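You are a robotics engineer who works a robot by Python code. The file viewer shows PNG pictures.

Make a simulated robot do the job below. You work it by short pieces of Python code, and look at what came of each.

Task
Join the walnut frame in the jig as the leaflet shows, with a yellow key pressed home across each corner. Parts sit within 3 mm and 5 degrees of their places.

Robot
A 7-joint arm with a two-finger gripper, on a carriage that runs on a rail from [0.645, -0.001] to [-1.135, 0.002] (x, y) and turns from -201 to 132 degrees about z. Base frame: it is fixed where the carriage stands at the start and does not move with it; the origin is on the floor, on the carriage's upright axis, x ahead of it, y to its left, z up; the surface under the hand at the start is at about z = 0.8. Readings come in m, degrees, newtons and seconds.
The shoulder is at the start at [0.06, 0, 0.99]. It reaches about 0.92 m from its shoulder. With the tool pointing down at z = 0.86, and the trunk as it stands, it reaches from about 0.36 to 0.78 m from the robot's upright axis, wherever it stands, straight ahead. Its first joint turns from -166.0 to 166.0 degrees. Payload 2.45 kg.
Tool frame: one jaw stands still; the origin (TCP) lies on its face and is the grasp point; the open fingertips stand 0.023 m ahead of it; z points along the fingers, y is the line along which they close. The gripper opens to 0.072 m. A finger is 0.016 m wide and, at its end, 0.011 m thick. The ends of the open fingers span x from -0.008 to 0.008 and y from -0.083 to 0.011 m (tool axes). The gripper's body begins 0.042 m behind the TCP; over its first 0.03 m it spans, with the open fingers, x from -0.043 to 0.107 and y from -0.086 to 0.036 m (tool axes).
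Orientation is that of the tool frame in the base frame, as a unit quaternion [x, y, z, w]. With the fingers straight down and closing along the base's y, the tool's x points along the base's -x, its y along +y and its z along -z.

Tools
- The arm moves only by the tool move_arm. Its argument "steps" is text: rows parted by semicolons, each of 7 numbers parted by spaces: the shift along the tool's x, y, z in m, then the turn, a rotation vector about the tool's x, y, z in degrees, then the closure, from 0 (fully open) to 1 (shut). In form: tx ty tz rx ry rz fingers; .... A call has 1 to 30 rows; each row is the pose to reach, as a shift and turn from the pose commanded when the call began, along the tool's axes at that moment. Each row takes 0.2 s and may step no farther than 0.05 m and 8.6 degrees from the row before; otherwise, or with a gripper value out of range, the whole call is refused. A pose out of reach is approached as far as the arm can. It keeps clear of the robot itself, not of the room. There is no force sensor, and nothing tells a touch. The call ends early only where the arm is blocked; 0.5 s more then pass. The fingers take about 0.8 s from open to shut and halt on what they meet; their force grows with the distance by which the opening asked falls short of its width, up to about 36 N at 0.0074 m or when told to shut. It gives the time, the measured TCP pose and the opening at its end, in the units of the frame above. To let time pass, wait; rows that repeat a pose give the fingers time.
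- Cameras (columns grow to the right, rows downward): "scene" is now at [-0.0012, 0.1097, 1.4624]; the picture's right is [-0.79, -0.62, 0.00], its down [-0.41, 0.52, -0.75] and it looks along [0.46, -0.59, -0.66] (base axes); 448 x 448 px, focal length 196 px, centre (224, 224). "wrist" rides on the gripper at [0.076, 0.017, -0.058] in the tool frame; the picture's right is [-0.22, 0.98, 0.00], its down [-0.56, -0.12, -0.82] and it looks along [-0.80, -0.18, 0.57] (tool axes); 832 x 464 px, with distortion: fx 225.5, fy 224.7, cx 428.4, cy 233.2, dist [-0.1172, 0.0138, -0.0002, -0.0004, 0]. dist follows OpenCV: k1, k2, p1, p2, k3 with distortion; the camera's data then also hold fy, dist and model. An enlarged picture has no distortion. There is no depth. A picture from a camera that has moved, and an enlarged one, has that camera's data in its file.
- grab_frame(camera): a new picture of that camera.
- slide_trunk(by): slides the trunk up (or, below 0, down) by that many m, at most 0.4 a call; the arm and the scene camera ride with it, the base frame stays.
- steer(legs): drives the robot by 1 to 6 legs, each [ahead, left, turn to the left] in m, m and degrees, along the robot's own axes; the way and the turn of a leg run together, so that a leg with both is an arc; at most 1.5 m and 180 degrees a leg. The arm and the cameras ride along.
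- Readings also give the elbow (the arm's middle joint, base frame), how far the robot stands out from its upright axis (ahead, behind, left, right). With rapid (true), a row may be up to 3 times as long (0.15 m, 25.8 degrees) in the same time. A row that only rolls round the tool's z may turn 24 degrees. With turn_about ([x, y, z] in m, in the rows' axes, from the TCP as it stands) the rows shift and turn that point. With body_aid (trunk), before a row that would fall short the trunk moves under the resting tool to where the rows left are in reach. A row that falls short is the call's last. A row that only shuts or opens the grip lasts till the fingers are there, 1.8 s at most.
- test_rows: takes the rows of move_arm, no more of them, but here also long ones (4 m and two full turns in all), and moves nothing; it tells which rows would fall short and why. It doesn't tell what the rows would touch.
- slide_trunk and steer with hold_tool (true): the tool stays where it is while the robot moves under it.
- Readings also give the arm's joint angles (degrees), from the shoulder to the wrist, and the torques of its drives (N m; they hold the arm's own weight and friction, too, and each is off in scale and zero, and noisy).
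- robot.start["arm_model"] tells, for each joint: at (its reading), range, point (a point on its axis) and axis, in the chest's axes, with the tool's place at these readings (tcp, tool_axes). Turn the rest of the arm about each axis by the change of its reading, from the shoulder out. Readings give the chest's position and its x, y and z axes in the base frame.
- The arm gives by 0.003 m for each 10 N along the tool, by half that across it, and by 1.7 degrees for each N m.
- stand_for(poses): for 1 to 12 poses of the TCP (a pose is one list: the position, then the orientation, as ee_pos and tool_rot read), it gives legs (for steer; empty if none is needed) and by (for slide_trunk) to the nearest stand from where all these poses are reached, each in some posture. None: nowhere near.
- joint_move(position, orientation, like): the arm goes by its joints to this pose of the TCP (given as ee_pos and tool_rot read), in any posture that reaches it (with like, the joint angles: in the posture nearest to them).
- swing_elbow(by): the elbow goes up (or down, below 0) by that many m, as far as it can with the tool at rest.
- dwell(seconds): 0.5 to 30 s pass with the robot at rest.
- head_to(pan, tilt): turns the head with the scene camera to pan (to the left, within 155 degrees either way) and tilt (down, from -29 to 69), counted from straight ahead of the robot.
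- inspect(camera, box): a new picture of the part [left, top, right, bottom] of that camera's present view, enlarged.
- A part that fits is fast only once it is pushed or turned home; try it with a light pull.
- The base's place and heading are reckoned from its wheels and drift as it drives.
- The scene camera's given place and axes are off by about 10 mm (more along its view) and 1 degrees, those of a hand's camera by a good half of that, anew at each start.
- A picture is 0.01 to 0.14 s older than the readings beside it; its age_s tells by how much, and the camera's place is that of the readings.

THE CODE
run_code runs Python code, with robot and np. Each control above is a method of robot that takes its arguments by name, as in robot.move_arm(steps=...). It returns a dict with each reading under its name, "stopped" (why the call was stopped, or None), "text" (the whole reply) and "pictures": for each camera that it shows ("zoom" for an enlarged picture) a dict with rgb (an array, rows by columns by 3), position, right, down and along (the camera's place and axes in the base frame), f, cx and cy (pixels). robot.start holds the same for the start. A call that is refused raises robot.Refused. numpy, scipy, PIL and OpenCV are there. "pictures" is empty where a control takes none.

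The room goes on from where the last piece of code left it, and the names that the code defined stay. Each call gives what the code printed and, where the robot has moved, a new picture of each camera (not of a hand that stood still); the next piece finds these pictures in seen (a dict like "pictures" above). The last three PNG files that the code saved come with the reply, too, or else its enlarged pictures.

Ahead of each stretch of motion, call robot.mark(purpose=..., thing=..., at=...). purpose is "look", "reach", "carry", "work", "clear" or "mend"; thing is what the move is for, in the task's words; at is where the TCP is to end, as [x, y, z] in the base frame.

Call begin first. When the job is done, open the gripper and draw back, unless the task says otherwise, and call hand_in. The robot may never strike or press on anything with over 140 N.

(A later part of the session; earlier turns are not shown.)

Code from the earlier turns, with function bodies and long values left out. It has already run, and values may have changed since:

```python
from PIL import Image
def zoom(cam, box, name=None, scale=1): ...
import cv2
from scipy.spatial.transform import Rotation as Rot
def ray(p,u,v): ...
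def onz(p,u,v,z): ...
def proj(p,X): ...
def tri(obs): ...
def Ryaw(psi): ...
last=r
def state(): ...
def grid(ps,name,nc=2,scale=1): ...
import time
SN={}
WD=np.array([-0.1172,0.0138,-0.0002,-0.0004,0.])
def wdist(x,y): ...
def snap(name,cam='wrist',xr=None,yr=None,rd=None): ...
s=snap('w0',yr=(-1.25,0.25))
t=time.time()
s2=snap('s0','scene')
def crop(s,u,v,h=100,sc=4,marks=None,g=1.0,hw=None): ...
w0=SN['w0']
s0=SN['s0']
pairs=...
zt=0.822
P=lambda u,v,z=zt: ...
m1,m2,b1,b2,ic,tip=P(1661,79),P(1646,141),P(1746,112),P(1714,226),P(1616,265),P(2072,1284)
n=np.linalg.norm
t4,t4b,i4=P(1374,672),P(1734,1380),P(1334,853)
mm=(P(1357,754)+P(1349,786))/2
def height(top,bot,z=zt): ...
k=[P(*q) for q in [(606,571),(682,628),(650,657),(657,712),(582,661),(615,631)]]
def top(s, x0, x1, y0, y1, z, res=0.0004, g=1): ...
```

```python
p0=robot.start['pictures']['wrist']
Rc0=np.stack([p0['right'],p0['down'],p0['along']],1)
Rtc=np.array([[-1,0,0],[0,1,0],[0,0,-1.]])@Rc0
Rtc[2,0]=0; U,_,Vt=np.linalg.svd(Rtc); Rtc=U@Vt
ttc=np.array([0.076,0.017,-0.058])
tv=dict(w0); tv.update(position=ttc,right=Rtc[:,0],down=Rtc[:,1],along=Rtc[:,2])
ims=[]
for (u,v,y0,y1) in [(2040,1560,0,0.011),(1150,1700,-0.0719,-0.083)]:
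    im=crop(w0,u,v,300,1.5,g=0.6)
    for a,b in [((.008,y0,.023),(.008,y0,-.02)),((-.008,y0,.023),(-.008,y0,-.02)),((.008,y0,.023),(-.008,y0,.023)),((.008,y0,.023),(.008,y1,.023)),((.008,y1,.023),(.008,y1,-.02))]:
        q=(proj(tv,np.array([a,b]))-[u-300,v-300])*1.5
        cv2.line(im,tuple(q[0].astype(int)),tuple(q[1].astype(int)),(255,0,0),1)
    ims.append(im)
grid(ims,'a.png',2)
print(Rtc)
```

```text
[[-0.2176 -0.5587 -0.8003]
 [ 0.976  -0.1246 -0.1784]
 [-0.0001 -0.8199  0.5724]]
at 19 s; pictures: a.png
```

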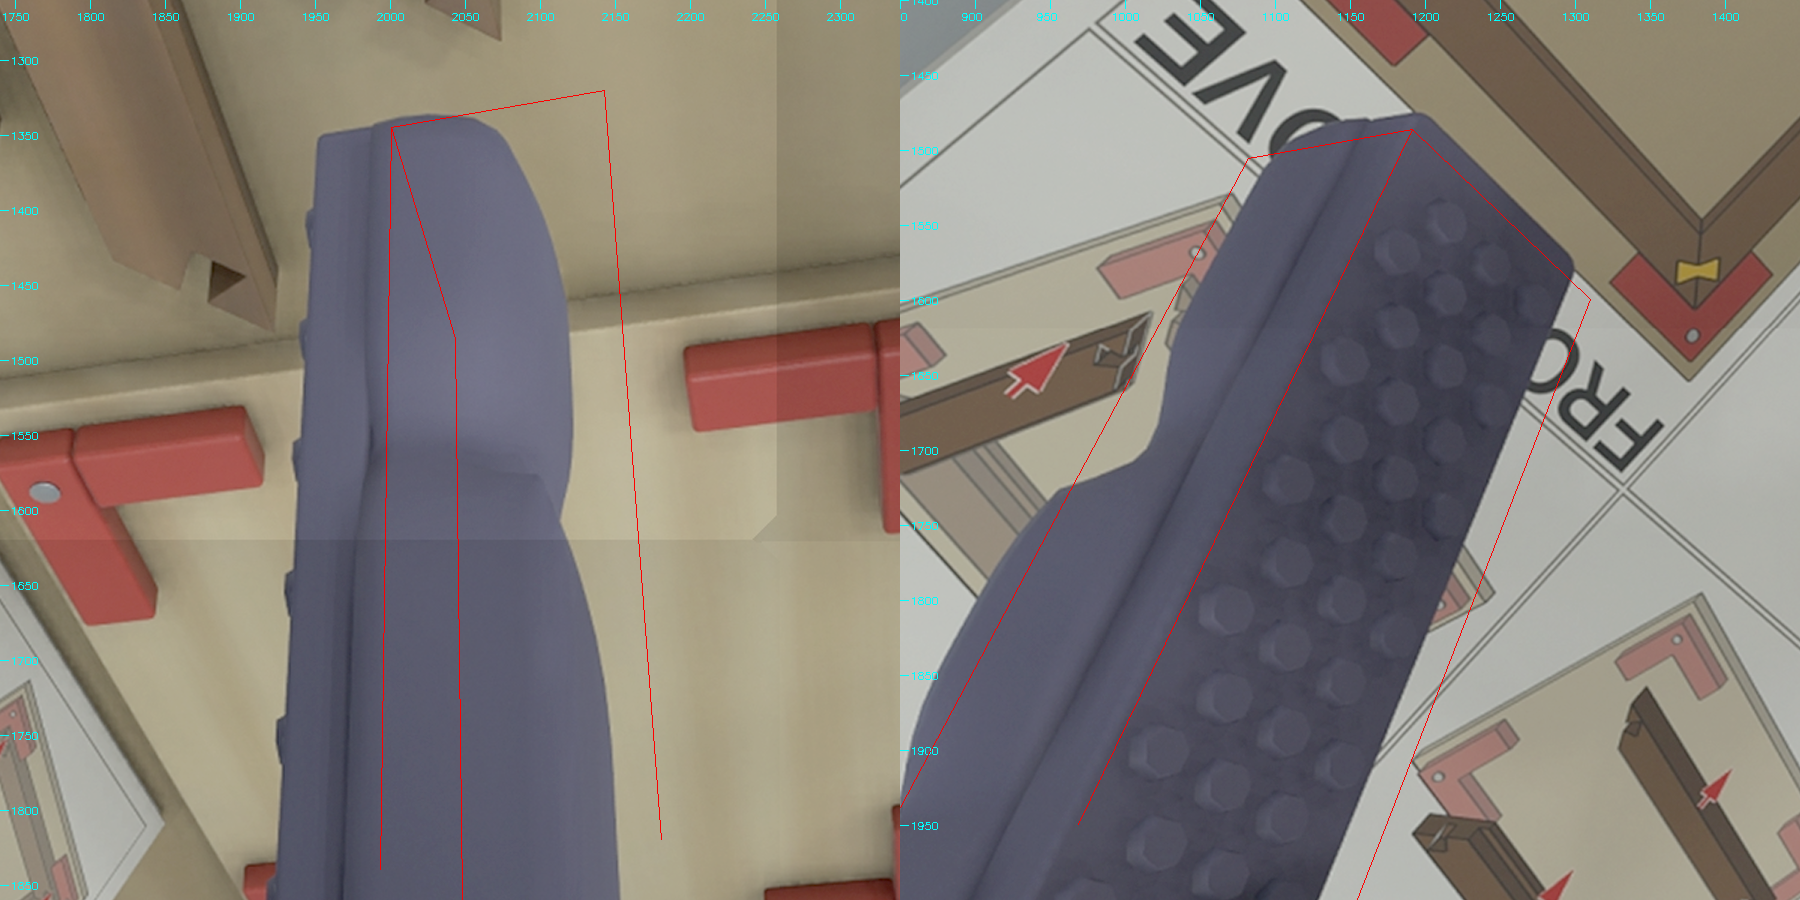

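```python
src = r'''
import numpy as np, cv2
from scipy.spatial.transform import Rotation as Rot
from scipy.ndimage import map_coordinates, gaussian_filter1d
from matplotlib.path import Path as _P
'''
try:
    exec(src); print('mpl ok')
except Exception as e: print(e)
from scipy.ndimage import map_coordinates, gaussian_filter1d
PV={}; PR={}   # values, priors (mean, sigma)
def par(n,v,s,force=False):
    if n not in PV or force: PV[n]=float(v); PR[n]=(float(v),float(s))
def rv(v): return cv2.Rodrigues(np.array(v,float))[0]
def Rz(a): c,s=np.cos(a),np.sin(a); return np.array([[c,-s,0],[s,c,0],[0,0,1.]])
D=np.pi/180
for i in range(3):
    par('he_r%d'%i,0,0.6*D); par('he_t%d'%i,0,0.006); par('sc_r%d'%i,0,1.5*D); par('sc_t%d'%i,0,0.015)
par('zt',0.803,0.01)
for n_,v,s_ in [('LL',0.253,.01),('LS',0.193,.01),('Wt',.029,.002),('Wb',.034,.003),('H',.020,.002),('Hl',.007,.003),('sd',.014,.002),('s0',.021,.002),('sm',.0074,.001),('sb',.0143,.001),('sl',.0126,.001),
   ('kl',.0225,.001),('kw',.012,.001),('km',.0055,.001),('kh',.019,.002),('JX',.258,.01),('JY',.198,.01),('jb',.010,.003),('jh',.010,.003),('jw',.020,.002),('jl',.05,.004),('jl2',.05,.004),('jm',.024,.004),
   ('fw',.008,.0007),('fd',0,.0004),('fz',.023,.0004)]: par(n_,v,s_)
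def prism_edges(V,E,poly,z0,z1,top=True,bot=True,vert=True,skip=()):
    n=len(poly); b=len(V)
    V+= [(x,y,z1) for x,y in poly]+[(x,y,z0) for x,y in poly]
    for i in range(n):
        j=(i+1)%n
        if top and ('t',i) not in skip: E.append((b+i,b+j))
        if bot and ('b',i) not in skip: E.append((b+n+i,b+n+j))
        if vert and ('v',i) not in skip: E.append((b+i,b+n+i))
RD=['Wt','Wb','H','Hl','sd','s0','sm','sb','sl']
def g_rail(p,Lk):
    # local: x along, y outward (outer face at y=0, body at y<0), z up from its bottom
    L=p[Lk]/2; Wt,Wb,H,Hl,sd,s0_,sm,sb,sl=[p[k] for k in RD]; q=2**-.5
    def m(a,b): return (L-q*a-q*b,-q*a+q*b)
    r=[(L,0),m(s0_-sm/2,0),m(s0_-sb/2,sl),m(s0_+sb/2,sl),m(s0_+sm/2,0),(L-Wt,-Wt)]
    topp=r+[(-x,y) for x,y in r[::-1]]
    mid=[(L,0),(L-Wt,-Wt),(-L+Wt,-Wt),(-L,0)]; low=[(L,0),(L-Wb,-Wb),(-L+Wb,-Wb),(-L,0)]
    V=[];E=[]
    prism_edges(V,E,topp,H-sd,H,skip=[('b',0),('b',4),('b',5),('b',6),('b',10),('b',11),('v',0),('v',11),('v',5),('v',6)])
    def seg(a,b): V.extend([a,b]); E.append((len(V)-2,len(V)-1))
    for sg in (1,-1):
        seg((sg*r[1][0],r[1][1],H-sd),(sg*r[4][0],r[4][1],H-sd))
        seg((sg*L,0,0),(sg*L,0,H)); seg((sg*(L-Wt),-Wt,Hl),(sg*(L-Wt),-Wt,H)); seg((sg*(L-Wb),-Wb,0),(sg*(L-Wb),-Wb,Hl))
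        seg((sg*(L-Wt),-Wt,Hl),(sg*(L-Wb),-Wb,Hl)); seg((sg*L,0,0),(sg*(L-Wb),-Wb,0))
    seg((L,0,0),(-L,0,0)); seg((L-Wb,-Wb,0),(Wb-L,-Wb,0)); seg((L-Wb,-Wb,Hl),(Wb-L,-Wb,Hl))
    return np.array(V),E,[(topp,H-sd,H),(mid,0,H-sd),(low,0,Hl)]
def g_key(p):
    l,w,m_,h=p['kl']/2,p['kw']/2,p['km']/2,p['kh']
    poly=[(l,w),(l,-w),(0,-m_),(-l,-w),(-l,w),(0,m_)]
    V=[];E=[]; prism_edges(V,E,poly,0,h)
    return np.array(V),E,[(poly,0,h)]
def g_jig(p):
    # origin: centre, on the board's top
    X,Y,jb,jh,jw,jl,jl2,jm=p['JX']/2,p['JY']/2,p['jb'],p['jh'],p['jw'],p['jl'],p['jl2'],p['jm']
    V=[];E=[];S=[]
    for a in (1,-1):
        for b in (1,-1):
            poly=[(a*x,b*y) for x,y in [(X,Y),(X-jl,Y),(X-jl,Y+jw),(X+jw,Y+jw),(X+jw,Y-jl2),(X,Y-jl2)]]
            prism_edges(V,E,poly,0,jh,vert=False); S.append((poly,0,jh))
    poly=[(X+jm,Y+jm),(-X-jm,Y+jm),(-X-jm,-Y-jm),(X+jm,-Y-jm)]
    prism_edges(V,E,poly,-jb,0,vert=False); S.append((poly,-jb,0))
    return np.array(V),E,S
GE={'L':(lambda p:g_rail(p,'LL'),RD+['LL']),'S':(lambda p:g_rail(p,'LS'),RD+['LS']),'K':(g_key,['kl','kw','km','kh']),'J':(g_jig,['JX','JY','jb','jh','jw','jl','jl2','jm'])}
OB={}
def obj(n,kind,x,y,yaw,on='table',z=0,sxy=0.02,syaw=10,stilt=2,R=None,force=False):
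    OB[n]=dict(kind=kind,on=on,R=R)
    par(n+'_x',x,sxy,force); par(n+'_y',y,sxy,force); par(n+'_a',yaw*D,syaw*D,force)
    if on in('tool','free'):
        par(n+'_z',z,sxy,force); par(n+'_b',0,stilt*D,force); par(n+'_c',0,stilt*D,force)
def okeys(n):
    o=OB[n]; k=[n+'_x',n+'_y',n+'_a']
    if o['on'] in('tool','free'): k+=[n+'_z',n+'_b',n+'_c']
    else: k+=['zt']+(['jb'] if (o['on']=='jig' and o['kind']!='J') else [])
    return k+GE[o['kind']][1]
FL=np.diag([-1.,1,-1])
def opose(n,p=None):
    p=p or PV; o=OB[n]; R=Rz(p[n+'_a'])
    if o['on'] in('tool','free'):
        R=rv([p[n+'_b'],p[n+'_c'],0])@R; t=np.array([p[n+'_x'],p[n+'_y'],p[n+'_z']])
        if o['on']=='tool': R=FL@R; t=FL@t    # given in the upright hand frame (as base axes at yaw 0)
    else: t=np.array([p[n+'_x'],p[n+'_y'],p['zt']+(p['jb'] if o['on']=='jig' else 0)])
    return R,t
def regsnap(s,objs,sp=0.0005,sr=0.1):
    s['objs']=list(objs); s.setdefault('meas',{}); s.setdefault('masks',[])
    if s['cam']=='wrist':
        for i in range(3): par('%s_t%d'%(s['name'],i),0,sp); par('%s_r%d'%(s['name'],i),0,sr*D)
def rawtool(s):
    R=np.stack([s['right'],s['down'],s['along']],1); U,_,Vt=np.linalg.svd(R); R=U@Vt@Rtc.T
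    return R,np.array(s['position'])-R@ttc
def toolpose(s,p=None):
    p=p or PV
    if 'raw' not in s: s['raw']=rawtool(s)
    R,t=s['raw']; n=s['name']
    return rv([p['%s_r%d'%(n,i)] for i in range(3)])@R, t+[p['%s_t%d'%(n,i)] for i in range(3)]
def he(p=None):
    p=p or PV
    return Rtc@rv([p['he_r%d'%i] for i in range(3)]), ttc+Rtc@[p['he_t%d'%i] for i in range(3)]
def campose(s,p=None):
    p=p or PV
    if s['cam']=='wrist':
        R,t=toolpose(s,p); Rh,th=he(p); return R@Rh,t+R@th
    R=np.stack([s['right'],s['down'],s['along']],1); n=s.get('cal','sc')
    return R@rv([p[n+'_r%d'%i] for i in range(3)]),np.array(s['position'])+R@[p[n+'_t%d'%i] for i in range(3)]
def skeys(s,tool=False):
    if s['cam']=='wrist': return ['he_%s%d'%(a,i) for a in 'rt' for i in range(3)]+([] if tool else ['%s_%s%d'%(s['name'],a,i) for a in 'rt' for i in range(3)])
    return [s.get('cal','sc')+'_%s%d'%(a,i) for a in 'rt' for i in range(3)]
def cal(s):
    R,t=campose(s); d=dict(s); d.update(position=t,right=R[:,0],down=R[:,1],along=R[:,2]); return d
def o2c(s,n,p=None):
    R,t=opose(n,p)
    Rc,tc=he(p) if OB[n]['on']=='tool' else campose(s,p)
    return Rc.T@R,Rc.T@(t-tc)
def pix(s,Xc): return np.stack([s['f']*Xc[:,0]/Xc[:,2]+s['cx'],s['f']*Xc[:,1]/Xc[:,2]+s['cy']],1)
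def inpoly(poly,Q,eps):
    poly=np.array(poly); a=poly; b=np.roll(poly,-1,0); ins=np.zeros(len(Q),bool); dm=np.full(len(Q),1.)
    for A_,B_ in zip(a,b):
        e=B_-A_; w=Q-A_; t=np.clip(w@e/(e@e),0,1); dm=np.minimum(dm,np.linalg.norm(w-t[:,None]*e,axis=1))
        ins^=((A_[1]>Q[:,1])!=(B_[1]>Q[:,1]))&(Q[:,0]<A_[0]+(Q[:,1]-A_[1])*e[0]/(e[1] if e[1]!=0 else 1e-12))
    return ins&(dm>eps)
def hidden(s,Xc):
    hid=np.zeros(len(Xc),bool)
    for n in s['objs']:
        R,t=o2c(s,n); Xo=(Xc-t)@R; C=-t@R; d=C-Xo
        for poly,z0,z1 in GE[OB[n]['kind']][0](PV)[2]:
            ta=np.clip((z0+5e-5-Xo[:,2])/d[:,2],0,1); tb=np.clip((z1-5e-5-Xo[:,2])/d[:,2],0,1)
            pl=np.array(poly); Qa=Xo[:,:2]+ta[:,None]*d[:,:2]; Qb=Xo[:,:2]+tb[:,None]*d[:,:2]
            ok=(np.abs(tb-ta)>1e-9)&~hid&(np.maximum(Qa,Qb)>pl.min(0)).all(1)&(np.minimum(Qa,Qb)<pl.max(0)).all(1)
            if not ok.any(): continue
            f=np.linspace(0,1,30)**1.5; Q=Qa[ok,None]+f[None,:,None]*(Qb-Qa)[ok,None]
            hid[np.where(ok)[0][inpoly(poly,Q.reshape(-1,2),3e-5).reshape(-1,30).any(1)]]=True
    return hid
def getmask(s):
    if 'mask' not in s:
        im=cv2.blur(s['rgb'],(7,7)).astype(int); m=((im[...,2]>im[...,0]+6)&(im[...,2]>im[...,1]+3))|(im.sum(2)==0)
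        m=cv2.morphologyEx(m.astype(np.uint8),cv2.MORPH_OPEN,np.ones((17,17),np.uint8))
        for pl in s['masks']: cv2.fillPoly(m,[np.array(pl,np.int32)],1)
        s['mask']=cv2.dilate(m,np.ones((17,17),np.uint8))
    return s['mask']
def samples(s,n,step=8):
    V,E,_=GE[OB[n]['kind']][0](PV); R,t=o2c(s,n); Vc=V@R.T+t; ei=[];tt=[]
    for k,(i,j) in enumerate(E):
        if max(Vc[i,2],Vc[j,2])<0.03: continue
        Ln=np.linalg.norm(V[i]-V[j]); dist=max(0.08,(Vc[i,2]+Vc[j,2])/2); m=int(np.clip(Ln/dist*s['f']/step,3,60))
        e=min(0.25,max(0.0012,4*dist/s['f'])/Ln); ei+=[k]*m; tt+=list(np.linspace(e,1-e,m))
    if not ei: return None
    ei=np.array(ei);tt=np.array(tt); E=np.array(E); a=Vc[E[ei,0]]; b=Vc[E[ei,1]]; X=a+tt[:,None]*(b-a)
    uv=pix(s,X); h,w=s['rgb'].shape[:2]
    ok=(X[:,2]>0.03)&(uv[:,0]>12)&(uv[:,0]<w-12)&(uv[:,1]>12)&(uv[:,1]<h-12)
    ei,tt,X,uv,a,b=[q[ok] for q in(ei,tt,X,uv,a,b)]
    ok=getmask(s)[uv[:,1].astype(int),uv[:,0].astype(int)]==0
    if len(X): ok&=~hidden(s,X)
    ei,tt,X,uv,a,b=[q[ok] for q in(ei,tt,X,uv,a,b)]
    if len(X)==0: return None
    T=pix(s,X+1e-3*(b-a))-uv; T/=np.linalg.norm(T,axis=1)[:,None]
    return dict(ei=ei,tt=tt,X=X,uv=uv,T=T,N=np.stack([-T[:,1],T[:,0]],1))
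def measure(s,rng=8,only=None,thr=1.2):
    SM={n:samples(s,n) for n in s['objs']}; SM={n:m for n,m in SM.items() if m is not None}
    from scipy.spatial import cKDTree
    if not SM: return
    allu=np.concatenate([m['uv'] for m in SM.values()]); allT=np.concatenate([m['T'] for m in SM.values()])
    allid=np.concatenate([m['ei']+1000*k for k,m in enumerate(SM.values())]); tree=cKDTree(allu)
    for k,(n,m) in enumerate(SM.items()):
        if only and n not in only: continue
        uv,N,T=m['uv'],m['N'],m['T']; o=np.arange(-rng-3,rng+3.01,0.5); ts=np.arange(-3,3.1,1.5)
        Q=uv[:,None,None]+o[None,:,None,None]*N[:,None,None]+ts[None,None,:,None]*T[:,None,None]
        I=cv2.remap(s['rgb'],Q[...,0].reshape(len(uv),-1).astype(np.float32),Q[...,1].reshape(len(uv),-1).astype(np.float32),cv2.INTER_LINEAR).astype(float).reshape(len(uv),len(o),len(ts),3).mean(2)
        G=np.linalg.norm(gaussian_filter1d(I,1.6,axis=1,order=1)*2,axis=2)
        Wg=np.exp(-.5*(o/(0.8*rng))**2)*(np.abs(o)<=rng)
        pk=np.zeros_like(G,bool); pk[:,1:-1]=(G[:,1:-1]>=G[:,:-2])&(G[:,1:-1]>=G[:,2:])
        Sx=G*Wg*pk; i=np.clip(Sx.argmax(1),1,len(o)-2); r_=np.arange(len(uv)); g0,g1,g2=G[r_,i-1],G[r_,i],G[r_,i+1]
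        off=o[i]+0.5*np.clip(0.5*(g0-g2)/np.minimum(g0-2*g1+g2,-1e-9),-1,1)
        ok=(g1>thr)&(Sx.max(1)>0)
        for q,nb in enumerate(tree.query_ball_point(uv,max(rng,4)+8)):
            nb=[b for b in nb if allid[b]!=m['ei'][q]+1000*k and abs(allT[b]@T[q])>0.85]
            if nb and np.abs((allu[nb]-uv[q])@N[q]).min()<max(3.5,0.7*rng): ok[q]=False
        if ok.sum()<3: s['meas'].pop(n,None); continue
        ei=m['ei'][ok]; cnt=np.bincount(ei)[ei]; sig=np.hypot(0.4,s['f']*(0.0004 if OB[n]['kind']=='J' else 0.00015)/m['X'][ok,2])
        s['meas'][n]=dict(ei=ei,tt=m['tt'][ok],N=N[ok],uv=uv[ok]+off[ok,None]*N[ok],sig=sig,w=np.sqrt(np.minimum(1,3./cnt))*np.minimum(1,g1[ok]/4)**.5)
def eres(s,n,p):
    m=s['meas'][n]; V,E,_=GE[OB[n]['kind']][0](p); R,t=o2c(s,n,p); Vc=V@R.T+t; E=np.array(E)
    a=Vc[E[m['ei'],0]]; X=a+m['tt'][:,None]*(Vc[E[m['ei'],1]]-a)
    return ((pix(s,X)-m['uv'])*m['N']).sum(1)/m['sig']
EX={}  # extra blocks: name -> (keys, fn)
def solve(snaps,free=None,it=4,c=1.5,ex=True):
    global COV,CK
    B=[]
    for s in snaps:
        for n in s['meas']:
            if n in s['objs']: B.append((skeys(s,OB[n]['on']=='tool')+okeys(n),(lambda p,s=s,n=n:eres(s,n,p)),s['meas'][n]['w']))
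    if ex: B+=[(k,f,None) for k,f in EX.values()]
    keys=sorted({k for b in B for k in b[0] if free is None or free(k)}); ix={k:i for i,k in enumerate(keys)}
    for _ in range(it):
        Hs=np.diag([1/PR[k][1]**2 for k in keys]); g=np.array([(PV[k]-PR[k][0])/PR[k][1]**2 for k in keys]); rs=[]
        for ks,f,w in B:
            ks=[k for k in dict.fromkeys(ks) if k in ix]
            if not ks: continue
            r=f(PV); J=np.zeros((len(r),len(ks)))
            for j,k in enumerate(ks):
                v=PV[k]; PV[k]=v+1e-6; J[:,j]=(f(PV)-r)/1e-6; PV[k]=v
            if w is None: W=np.ones(len(r))
            else: W=w**2/(1+(r/c)**2); rs.append(r)
            id_=[ix[k] for k in ks]; Hs[np.ix_(id_,id_)]+=J.T@(J*W[:,None]); g[id_]+=J.T@(W*r)
        d=-np.linalg.solve(Hs,g)
        for k,x in zip(keys,d): PV[k]+=x
    COV=np.linalg.inv(Hs); CK=ix
    return float(np.median(np.abs(np.concatenate(rs)))) if rs else 0
def show(*pref):
    for pf in pref:
        ks=[k for k in PV if (k.startswith(pf) if pf.endswith('_') else k==pf)]
        o=[]
        for k in ks:
            u=1/D if (k[-2:] in('_a','_b','_c') or k[-3:-1]=='_r') else 1000
            o.append('%s %.2f'%(k,PV[k]*u)+(' (%.2f)'%(COV[CK[k],CK[k]]**.5*u) if k in CK else ''))
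        print('; '.join(o),end='\n' if pf.endswith('_') else '; ')
    print()
def overlay(s,box=None,sc=0.5,g=0.8,meas=True,objs=None):
    box=box or [0,0,s['rgb'].shape[1],s['rgb'].shape[0]]; box=[int(b) for b in box]
    M=np.array([[sc,0,-box[0]*sc],[0,sc,-box[1]*sc]],float)
    src=s['rgb'] if sc>0.7 else cv2.blur(s['rgb'],(2,2))
    im=cv2.warpAffine(src,M,(int((box[2]-box[0])*sc),int((box[3]-box[1])*sc)),flags=cv2.INTER_CUBIC)
    im=np.ascontiguousarray(np.clip(255*(im/255.)**g,0,255).astype(np.uint8))
    for n in (s['objs'] if objs is None else objs):
        m=samples(s,n)
        if m is None: continue
        for q,T in zip((m['uv']-box[:2])*sc,m['T']):
            cv2.line(im,tuple(((q-T*1.5)*16).astype(int)),tuple(((q+T*1.5)*16).astype(int)),(0,255,0),1,cv2.LINE_AA,4)
        if meas and n in s['meas']:
            for q in (s['meas'][n]['uv']-box[:2])*sc: cv2.circle(im,tuple((q*16).astype(int)),10,(255,0,255),-1,cv2.LINE_AA,4)
    return im
def save(im,n): Image.fromarray(im).save(n)
# first guesses
obj('J','J',0.803,-0.468,0,on='jig'); obj('r1','L',0.393,-0.3553,-3.3); obj('r2','L',0.425,-0.4425,1.9); obj('r3','S',0.524,-0.5015,-0.7); obj('r4','S',0.469,-0.5495,-0.4)
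obj('k1','K',0.337,-0.6918,-63); obj('k2','K',0.286,-0.565,40); obj('k3','K',0.398,-0.632,0); obj('k4','K',0.26,-0.485,20)
ALL=['J','r1','r2','r3','r4','k1','k2','k3','k4']
regsnap(w0,ALL); regsnap(s0,ALL)
w0['masks']=[[(1900,1320),(2170,1320),(2200,2030),(1900,2030)]]; s0['masks']=[[(1060,764),(1528,290),(1528,764)]]
# hand-picked points for the start: (object, local point) in both cameras
def ptblock(s,n,fn,uv,sig=1.5):
    def f(p):
        R,t=o2c(s,n,p); return (pix(s,(np.array(fn(p),float)@R.T+t)[None])[0]-uv)/sig
    return (skeys(s,OB[n]['on']=='tool')+okeys(n),f)
def scr(a,b): return lambda p:(a*(p['JX']/2+p['jw']/2),b*(p['JY']/2+p['jw']/2),p['jh']+.001)
def tipf(k,a): return lambda p:(a*p[k]/2,0,p['H'])
kc=lambda a,b:(lambda p:(a*p['kl']/2,b*p['kw']/2,p['kh']))
pts=[(s0,'J',scr(1,-1),(232,175)),(s0,'J',scr(-1,-1),(611,217)),(s0,'J',scr(1,1),(136,421)),(s0,'J',scr(-1,1),(584,485)),(w0,'J',scr(-1,-1),(1769,1587)),(w0,'J',scr(-1,1),(2354,1514)),(w0,'J',scr(1,1),(2356,1870)),
(s0,'r1',tipf('LL',1),(839,518)),(w0,'r1',tipf('LL',1),(2332,1139)),(s0,'r2',tipf('LL',1),(777,403)),(w0,'r2',tipf('LL',1),(2073,1287)),(s0,'r2',tipf('LL',-1),(1212,443)),
(s0,'r3',tipf('LS',1),(666,307)),(w0,'r3',tipf('LS',1),(1923,1480)),(s0,'r3',tipf('LS',-1),(974,345)),(w0,'r3',tipf('LS',-1),(1708,894)),(s0,'r4',tipf('LS',1),(752,262)),(w0,'r4',tipf('LS',1),(1734,1380)),(s0,'r4',tipf('LS',-1),(1053,297)),(w0,'r4',tipf('LS',-1),(1374,672)),
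(s0,'r1',lambda p:(-p['LL']/2+p['Wt'],-p['Wt'],p['H']),(1256,547)),
(w0,'k1',kc(-1,-1),(606,571)),(w0,'k1',kc(1,1),(657,712))]
for i,q in enumerate(pts): EX['p%d'%i]=ptblock(*q)
# fingers in the hand camera
def fblock(s,fn,uv,sig=4):
    def f(p):
        R,t=he(p); return (pix(s,((np.array(fn(p))-t)@R)[None])[0]-uv)/sig
    return (skeys(s,True)+['fw','fd','fz'],f)
EX['f1']=fblock(w0,lambda p:(p['fw'],p['fd'],p['fz']),(1951,1350))
EX['f2']=fblock(w0,lambda p:(p['fw'],-0.0719-p['fd'],p['fz']),(1195,1473))
EX['f3']=fblock(w0,lambda p:(-p['fw'],-0.0719-p['fd'],p['fz']),(1300,1575))
solve([],it=6); show('he_','sc_','zt','LL','LS','JX','JY','fw','fd','fz','J_','r1_')
print([ (k,np.round(f(PV),1)) for k,(_,f) in EX.items()])
save(overlay(w0),'a.png'); save(overlay(s0,sc=1.2),'b.png')
```

```text
No module named 'matplotlib'
he_r0 0.00 (0.28); he_t0 4.21 (0.88); he_r1 0.16 (0.36); he_t1 1.83 (0.82); he_r2 -0.51 (0.24); he_t2 -7.11 (1.61)
sc_r0 -0.73 (0.43); sc_t0 4.34 (7.07); sc_r1 -0.76 (0.38); sc_t1 -1.54 (7.27); sc_r2 1.29 (0.32); sc_t2 12.09 (6.94)
zt 802.77 (4.54); LL 257.25 (3.28); LS 197.12 (2.44); JX 258.80 (4.02); JY 199.38 (3.18); fw 7.52 (0.28); fd -0.09 (0.38); fz 23.02 (0.40); J_x 805.60 (6.38); J_y -463.19 (3.49); J_a -0.30 (0.38)
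r1_x 389.85 (2.09); r1_y -351.08 (2.02); r1_a -2.46 (0.65)

[('p0', array([-0. , -0.3])), ('p1', array([-0.2,  0.4])), ('p2', array([ 0.2, -0. ])), ('p3', array([-0.2,  0.1])), ('p4', array([-0.1, -0. ])), ('p5', array([-0.1, -0.2])), ('p6', array([0.1, 0.3])), ('p7', array([0.3, 0. ])), ('p8', array([-0. ,  0.1])), ('p9', array([-0.3, -0.8])), ('p10', array([ 0.3, -0.2])), ('p11', array([ 0.1, -0. ])), ('p12', array([ 0.5, -0.1])), ('p13', array([-0.1, -1.2])), ('p14', array([0.9, 0.8])), ('p15', array([-0. ,  1.1])), ('p16', array([-0.9,  0.3])), ('p17', array([-0. ,  0.7])), ('p18', array([-0.3, -0.4])), ('p19', array([-0.1, -0.6])), ('p20', array([-0.1,  0.1])), ('p21', array([-0. ,  0.1])), ('p22', array([ 0. , -0.1])), ('f1', array([ 0.1, -0.4])), ('f2', array([-0. ,  0.1])), ('f3', array([-0. ,  0.3]))]
at 19 s; pictures: a.png, b.png
```

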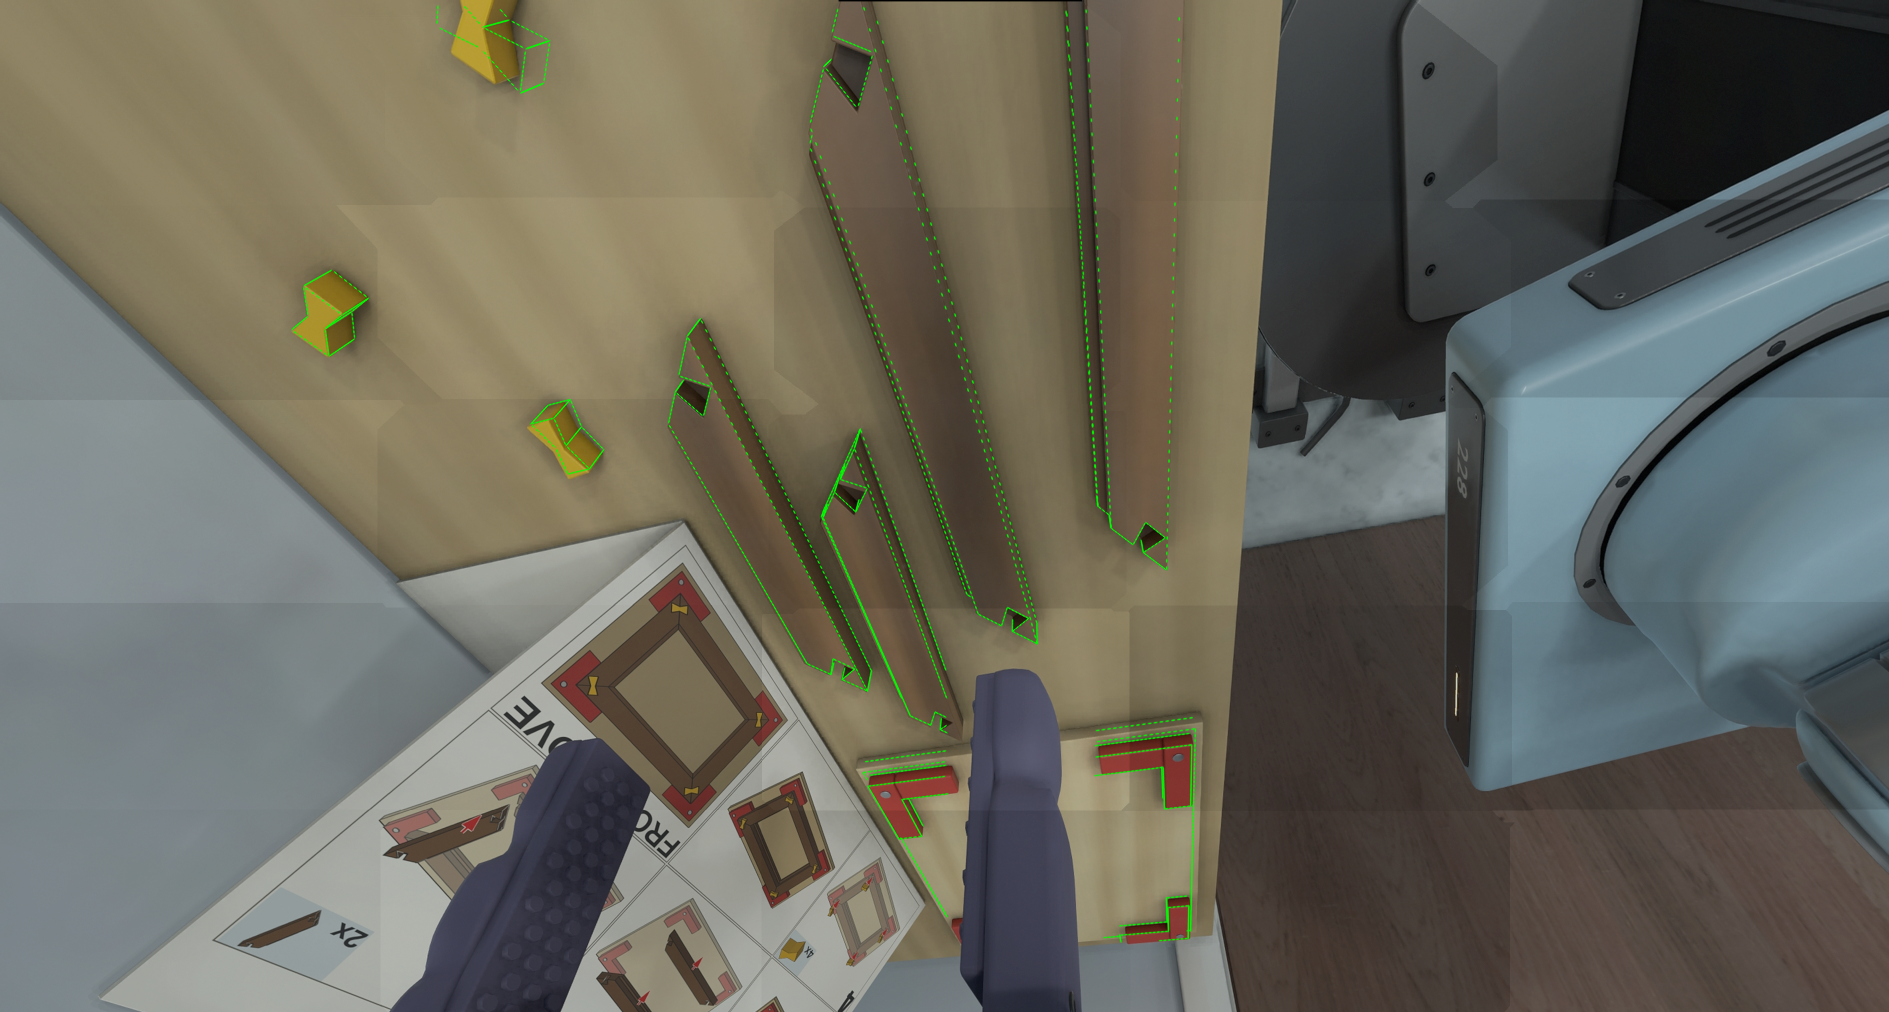

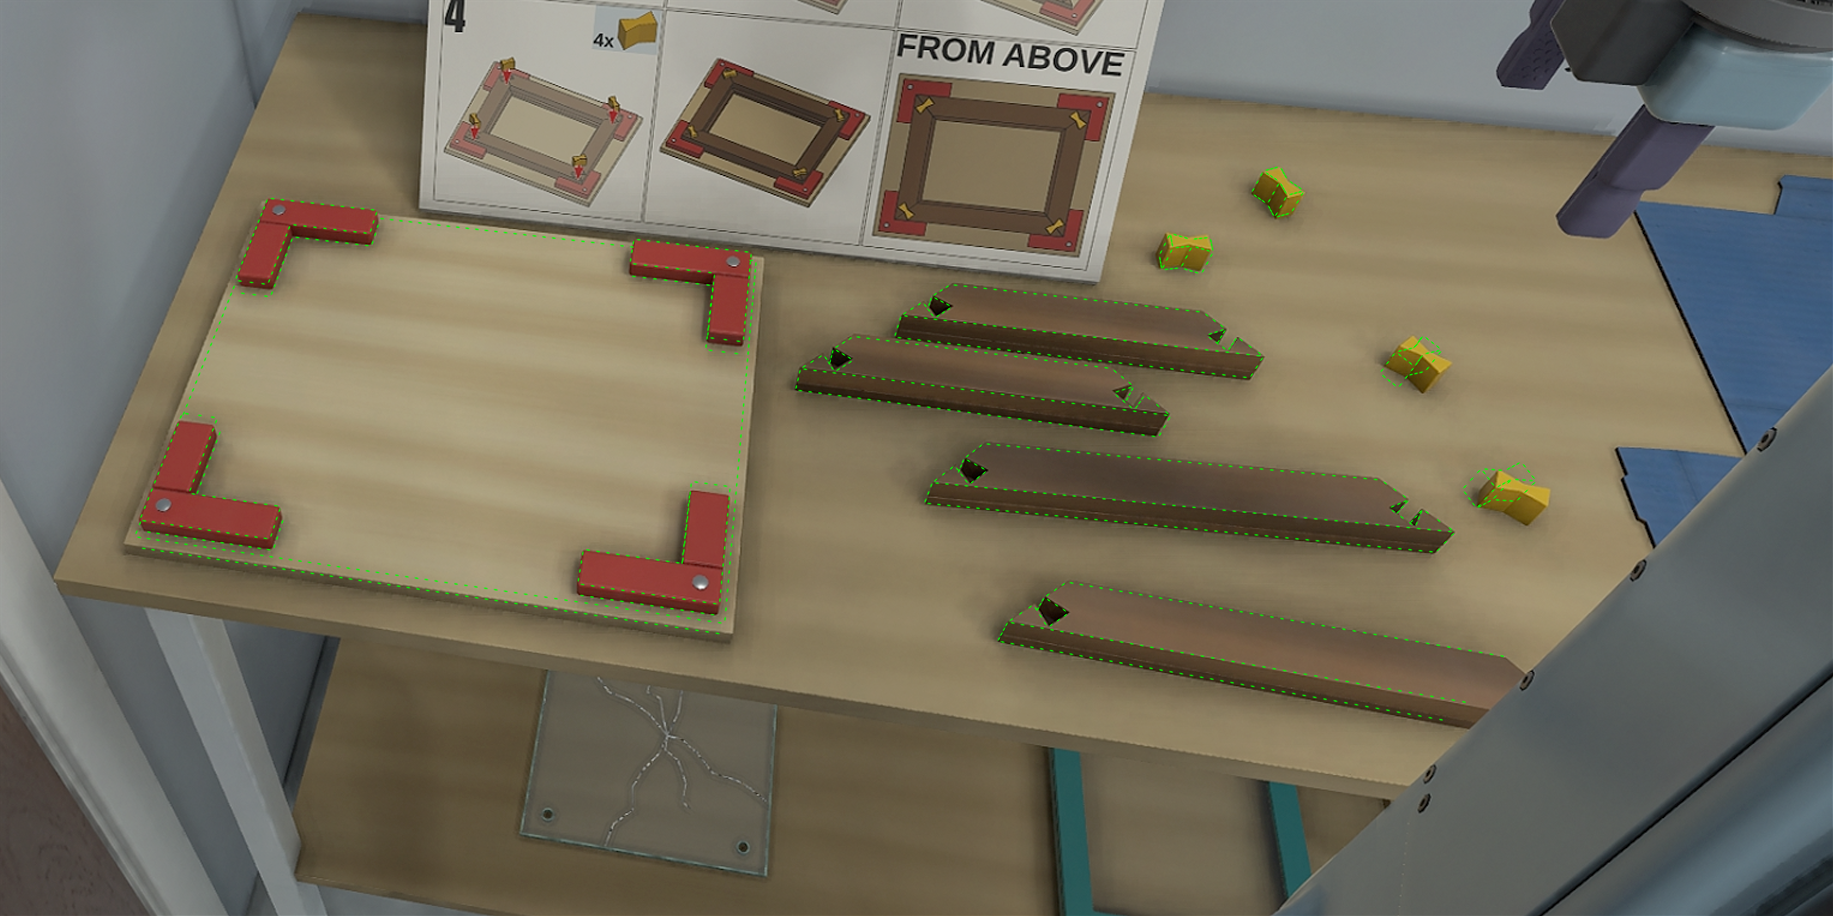

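```python
def keyinit(n,s,c1,c2):
    a=onz(cal(s),*c1,PV['zt']+PV['kh']); b=onz(cal(s),*c2,PV['zt']+PV['kh'])
    c=(a+b)/2; d=b-a; obj(n,'K',c[0],c[1],np.degrees(np.arctan2(d[1],d[0])),force=True); print(n,c,np.linalg.norm(d),PV[n+'_a']/D)
keyinit('k2',s0,(1204,305),(1172,286)); keyinit('k4',s0,(1290,414),(1247,398))
PV['jm']=0.028; PV['jl2']=0.046; PV['jl']=0.048
for rng in (10,6,4,3):
    for s in (w0,s0): measure(s,rng)
    print(solve([w0,s0]))
    if rng==6:
        for k in [k for k in EX if k[0]=='p']: EX.pop(k)
def showall():
    show('he_','sc_'); show('zt','LL','LS',*RD); show('kl','kw','km','kh'); show(*GE['J'][1]); show('fw','fd','fz')
showall(); show('J_','r1_','r2_','r3_','r4_','k1_','k2_','k3_','k4_')
save(overlay(w0,[500,0,2500,1950],0.9),'a.png'); save(overlay(s0,[80,100,1330,640],sc=1.5),'b.png')
```

```text
k2 [ 0.2829 -0.5625  0.8219] 0.021829563075539488 -39.53764584640133
k4 [ 0.2552 -0.4777  0.8219] 0.023982037441526972 -20.57454326873499
0.3898925484445188
0.34865866308185345
0.341319595433994
0.33354606520749874
he_r0 0.03 (0.11); he_t0 4.15 (0.76); he_r1 0.17 (0.30); he_t1 1.92 (0.54); he_r2 -0.47 (0.21); he_t2 -7.07 (1.57)
sc_r0 -0.63 (0.04); sc_t0 8.86 (5.51); sc_r1 -0.86 (0.23); sc_t1 -0.16 (2.20); sc_r2 1.20 (0.27); sc_t2 14.30 (5.23)

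zt 804.09 (3.82); LL 254.73 (2.71); LS 195.68 (2.08); Wt 29.29 (0.32); Wb 35.32 (0.40); H 21.25 (0.25); Hl 7.08 (0.29); sd 13.36 (0.19); s0 21.20 (0.23); sm 7.10 (0.11); sb 14.02 (0.18); sl 12.54 (0.14); 
kl 24.11 (0.26); kw 12.04 (0.14); km 5.86 (0.10); kh 19.03 (0.22); 
JX 257.29 (2.74); JY 198.09 (2.11); jb 12.57 (0.27); jh 10.22 (0.18); jw 20.39 (0.25); jl 49.65 (0.55); jl2 44.79 (0.50); jm 28.13 (0.33); 
fw 7.51 (0.28); fd -0.10 (0.38); fz 23.02 (0.40); 
J_x 802.12 (5.42); J_y -461.89 (2.96); J_a -0.21 (0.36)
r1_x 389.36 (1.63); r1_y -350.32 (1.05); r1_a -2.86 (0.36)
r2_x 423.20 (1.70); r2_y -438.18 (1.08); r2_a 2.42 (0.36)
r3_x 523.71 (2.60); r3_y -498.32 (1.72); r3_a -0.43 (0.36)
r4_x 467.89 (2.13); r4_y -546.54 (1.94); r4_a -0.18 (0.36)
k1_x 335.44 (1.77); k1_y -693.14 (3.29); k1_a -62.06 (0.39)
k2_x 282.58 (1.23); k2_y -563.40 (2.06); k2_a -43.26 (0.55)
k3_x 398.44 (1.80); k3_y -633.12 (2.68); k3_a 4.60 (0.46)
k4_x 254.62 (1.21); k4_y -478.30 (1.44); k4_a -20.16 (0.68)
at 19 s; pictures: a.png, b.png
```

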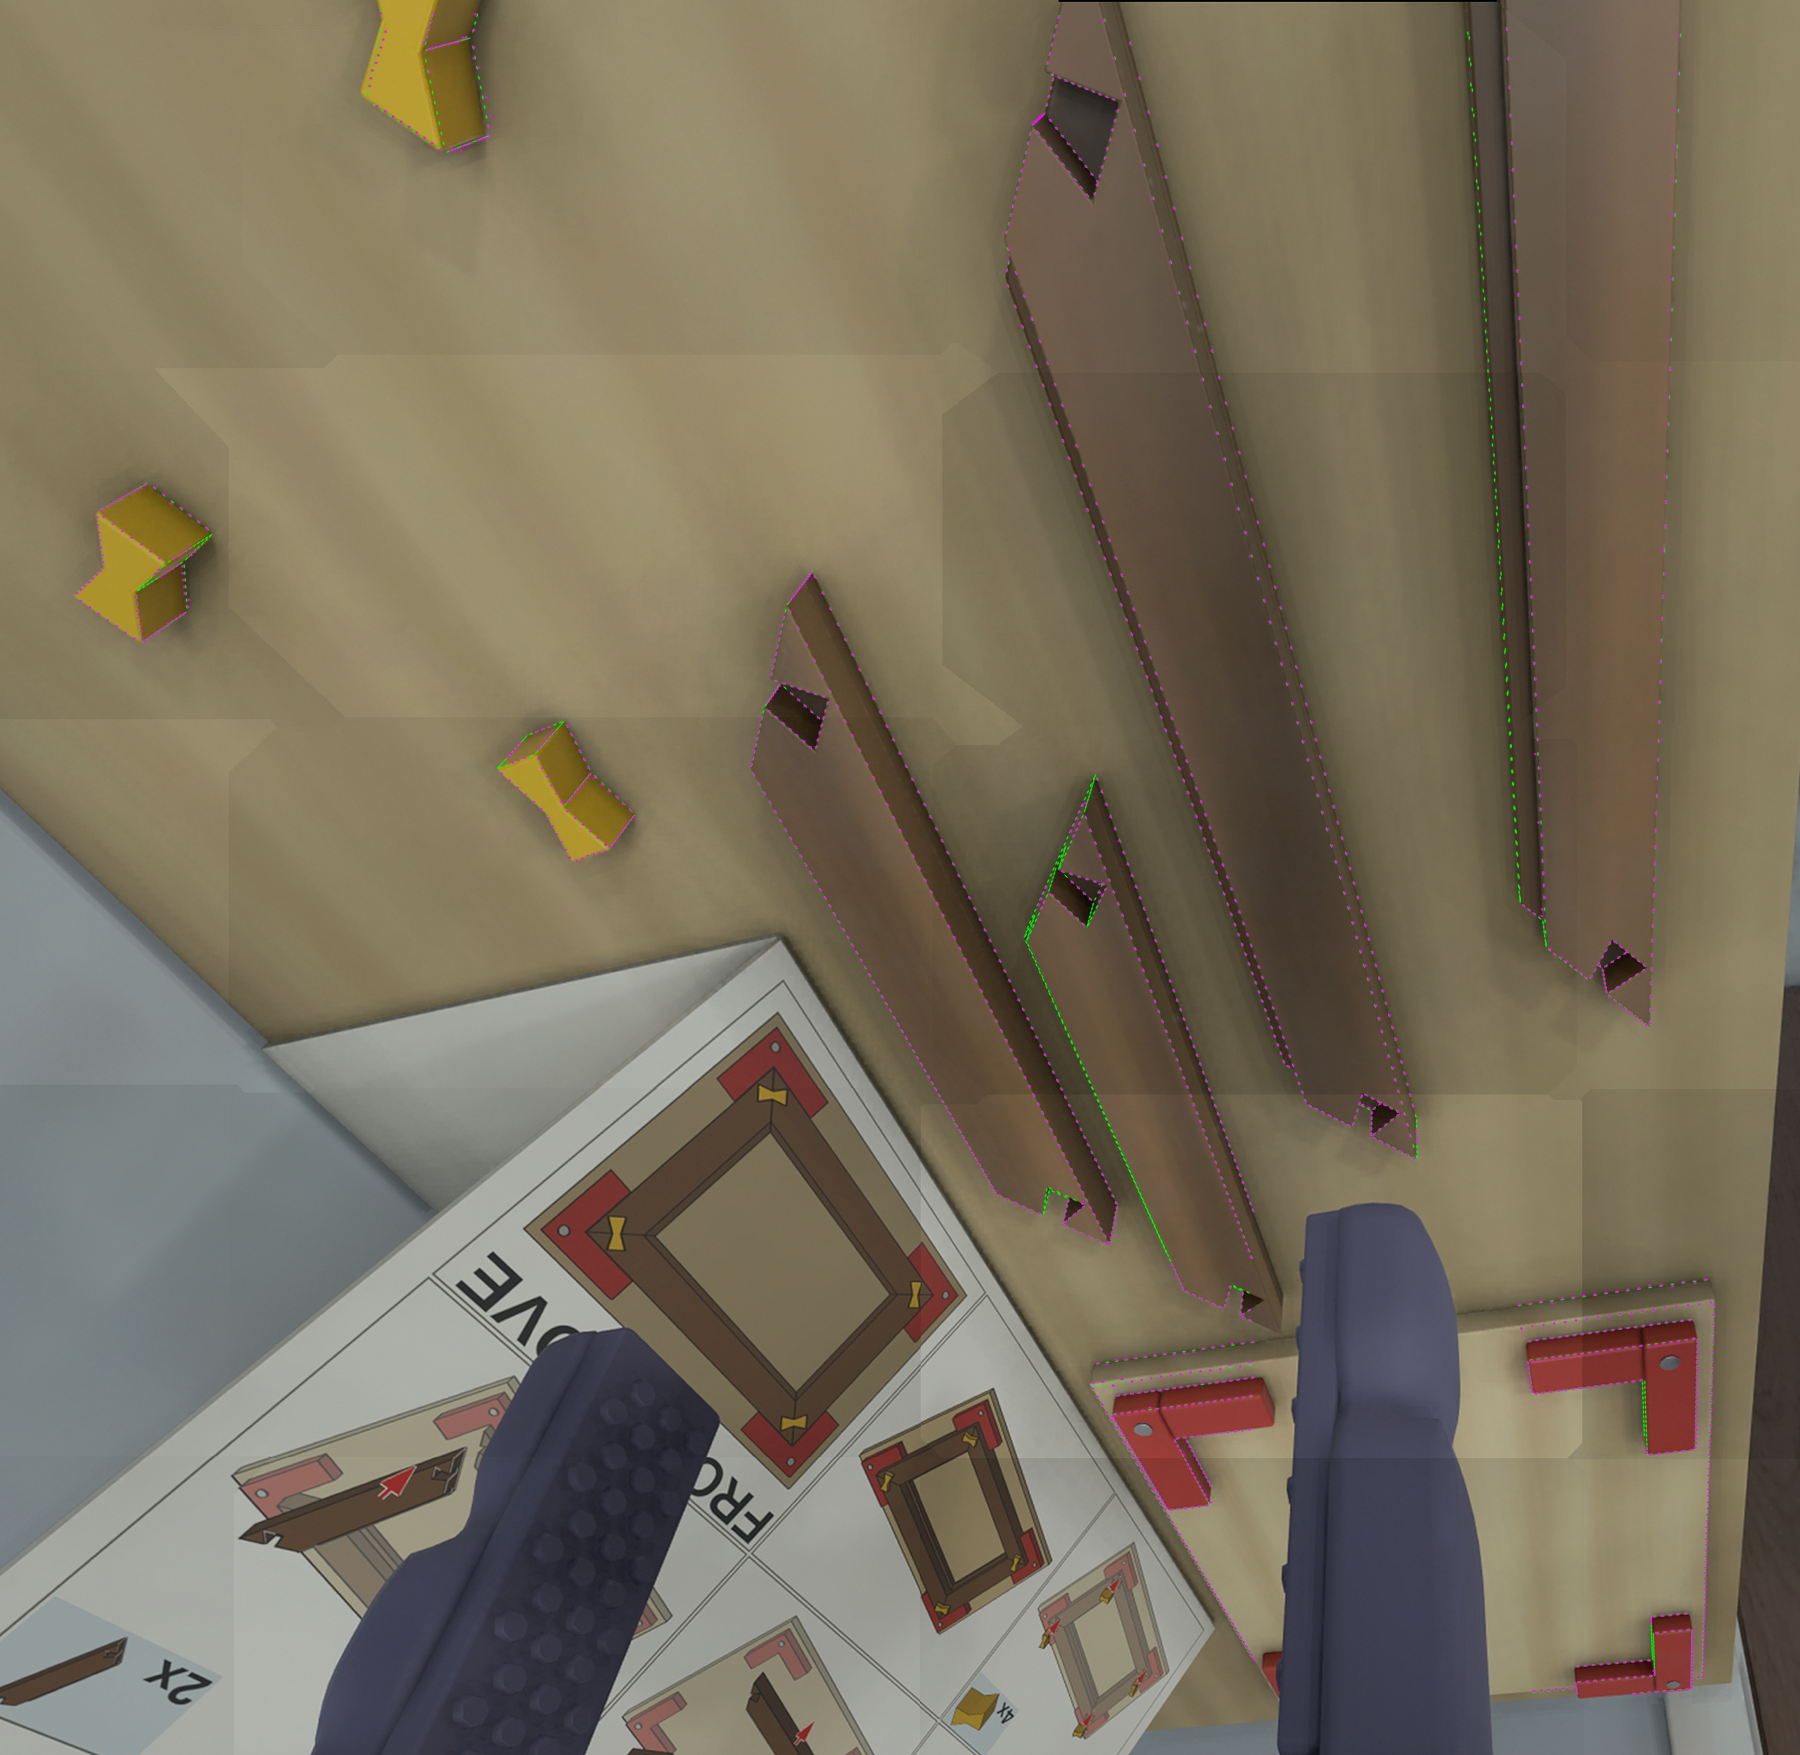

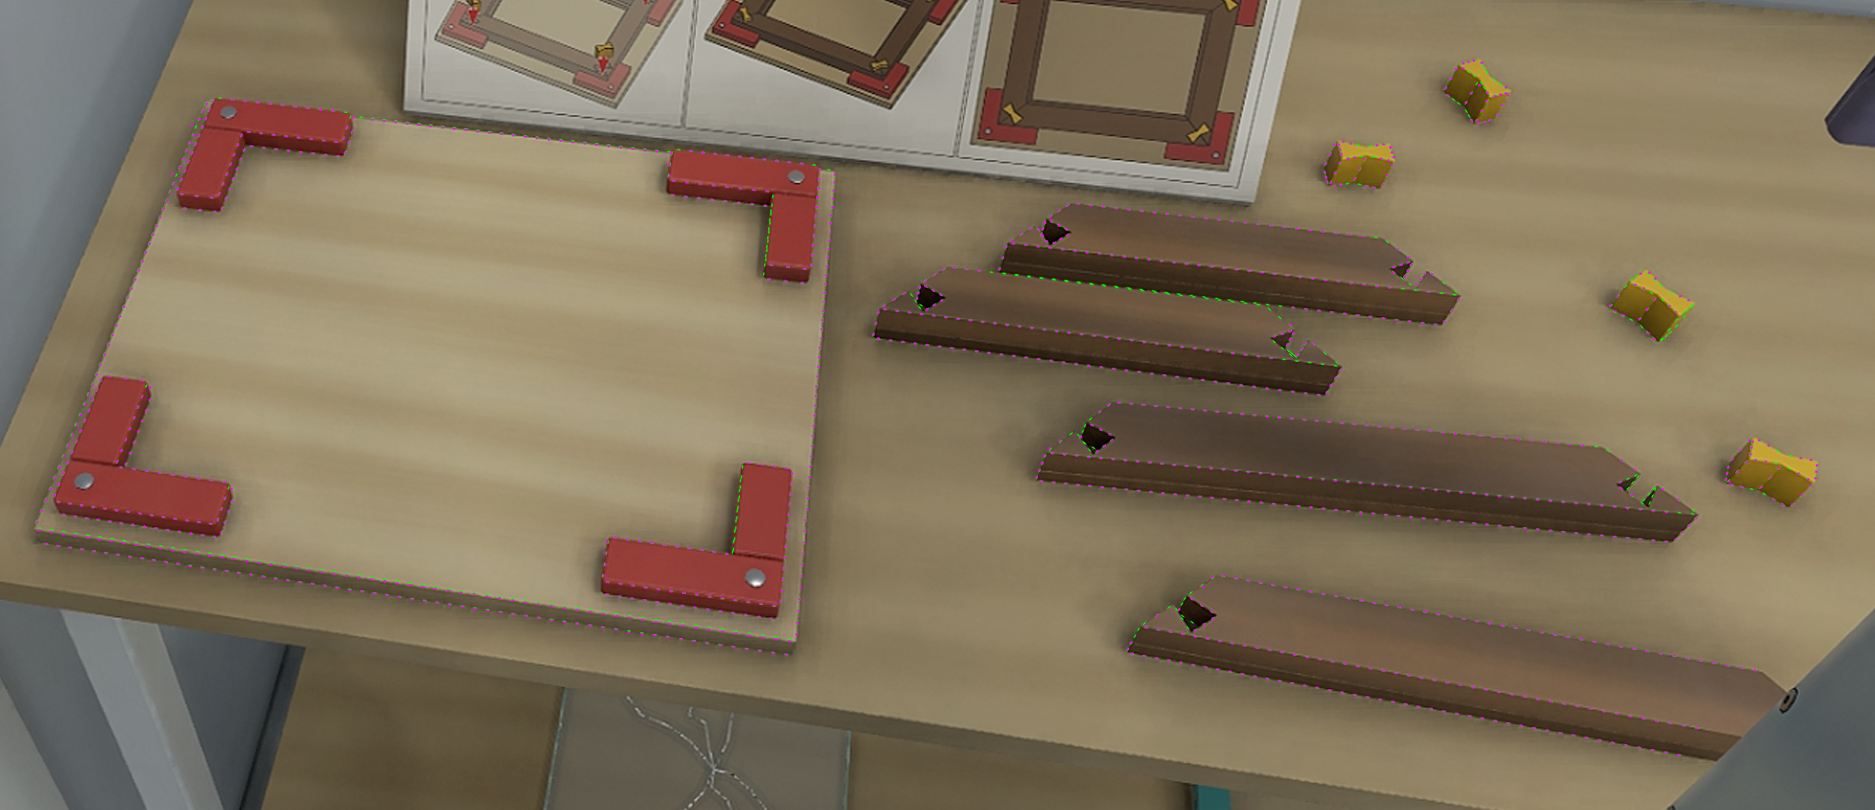

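```python
Zl=zoom('scene',[205,125,335,225]); Zl.update(cam='scene',cx=Zl['cx']-.5,cy=Zl['cy']-.5)
print('leaflet top', tri([(cal(Zl),415,100),(cal(w0),200,1992)]), 'bottom', tri([(cal(s0),917,235),(cal(w0),1368,1040)]), onz(cal(s0),350,174,0.806))
Rm,tm=rawtool(w0)
CMD=dict(R=Rm.copy(),t=tm.copy(),yaw=0.0,g=0.0)
print(Rot.from_matrix(Rm@FL).as_rotvec(degrees=True),tm,last['ee_pos'])
def Rtool(yaw,tilt=(0,0)): return rv([tilt[0]*D,tilt[1]*D,0])@Rz(yaw*D)@FL
def clos(w): return float(np.clip(1-w/0.072,0,1))
def plan(wps,v=0.04,wr=8.3,blend=0.03,nmin=2,cmd=None):
    """wps: list of (pos, yaw, closure[, tilt]); a smooth path from the commanded pose; gives poses per row"""
    cmd=cmd or CMD
    t0=Rot.from_matrix(cmd['R']@FL@Rz(-cmd['yaw']*D)).as_rotvec(degrees=True)
    K=[np.r_[cmd['t'],cmd['yaw']+t0[2],cmd['g'],t0[:2]]]
    for w in wps: K.append(np.r_[w[0],w[1],w[2],(w[3] if len(w)>3 else (0,0))])
    K=np.array(K); 
    cost=lambda d: np.maximum(np.linalg.norm(d[:,:3],axis=1)/v,np.linalg.norm(d[:,[3,5,6]],axis=1)/wr)
    c=np.r_[0,np.cumsum(cost(np.diff(K,axis=0))+1e-6)]; u=np.linspace(0,c[-1],600)
    Q=np.stack([np.interp(u,c,K[:,i]) for i in range(7)],1)
    if len(K)>2 and blend>0:
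        sg=blend/v/2/(u[1]-u[0]); m=min(599,int(4*sg)+1)
        Qe=np.r_[2*Q[0]-Q[m:0:-1],Q,2*Q[-1]-Q[-2:-m-2:-1]]; Q=gaussian_filter1d(Qe,sg,axis=0)[m:-m]; Q[0]=K[0];Q[-1]=K[-1]
    c=np.r_[0,np.cumsum(cost(np.diff(Q,axis=0))+1e-9)]; n=nmin
    while True:
        sp=np.minimum(1,np.minimum((np.arange(n)+0.8)/2.0,(n-np.arange(n)-0.5)/2.5))
        if sp.sum()>=c[-1]: break
        n+=1
    uu=np.cumsum(sp)/sp.sum()*c[-1]
    return np.stack([np.interp(uu,c,Q[:,i]) for i in range(7)],1)
def rows(Q,cmd=None):
    cmd=cmd or CMD; o=[]
    for q in Q:
        R=Rtool(q[3],q[5:7]); r=Rot.from_matrix(cmd['R'].T@R).as_rotvec(degrees=True)
        o.append(' '.join('%.5f'%x for x in cmd['R'].T@(q[:3]-cmd['t']))+' '+' '.join('%.3f'%x for x in r)+' %.4f'%np.clip(q[4],0,1))
    return '; '.join(o)
LOG=[]
def run(Q):
    global last
    for i in range(0,len(Q),30):
        q=Q[i:i+30]; r=robot.move_arm(steps=rows(q)); last=r
        CMD.update(R=Rtool(q[-1][3],q[-1][5:7]),t=q[-1][:3].copy(),yaw=float(q[-1][3]),g=float(q[-1][4]))
        w=r['pictures'].get('wrist') or robot.grab_frame(camera='wrist')['pictures']['wrist']
        Rm,tm=rawtool(w); LOG.append(dict(cmd=dict(CMD),R=Rm,t=tm,rd={k:v for k,v in r.items() if k!='pictures'}))
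        print('rows',len(q),'t',r['t'],'stopped',r['stopped'],'cmd',CMD['t'],round(CMD['yaw'],2),'| cam-cmd mm',np.round((tm-CMD['t'])*1e3,1),'ee-cmd',np.round((np.array(r['ee_pos'])-CMD['t'])*1e3,1),'rot',np.round(Rot.from_matrix(Rm@CMD['R'].T).as_rotvec(degrees=True),2),'w',r['grip_width'],'\n  q',r['joint angles'],'tq',r['joint torques'],'trunk',r['trunk travel left (down, up)'])
        if r['stopped']: print(r['text']); break
    return r
def go(wps,**k): return run(plan(wps,**k))
def test(P_):
    print(robot.test_rows(steps=rows(np.array([np.r_[p[0],p[1],0,0,0] for p in P_])))['text'])
test([((0.389,-0.349,0.83),-3),((0.802,-0.365,0.86),0),((0.423,-0.437,0.83),2),((0.62,-0.42,0.9),-90),((0.802,-0.56,0.85),-180),((0.62,-0.42,0.9),-90),((0.524,-0.497,0.83),0),((0.93,-0.46,0.85),-90),((0.468,-0.576,0.83),-180),((0.703,-0.46,0.85),-90)])
try: print(robot.test_rows(steps='0.03 0 0 0 0 20 0')['text'])
except Exception as e: print('refused',e)
```

```text
leaflet top (array([ 0.4477, -0.7525,  1.0641]), [0.0005980086074188528, 0.000598008607418987]) bottom (array([ 0.4471, -0.6041,  0.8095]), [0.0003038134183225263, 0.00030381341832273236]) [ 0.8605 -0.607   0.806 ]
[-0.2571  0.1379  0.3107] [ 0.373  -0.4125  1.0892] [0.3744, -0.4114, 1.0891]
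would fall short: row 5, 6, 9, 10 (row 5: joint 7 at its end (1 is at the shoulder); short by 0.038 m and 43.0 degrees; another posture of the arm reaches the last pose; with body_aid the robot looks for a place from which the rows are in reach)
every row is in reach
at 19 s; pictures: scene, wrist, 061_zoom.png
```

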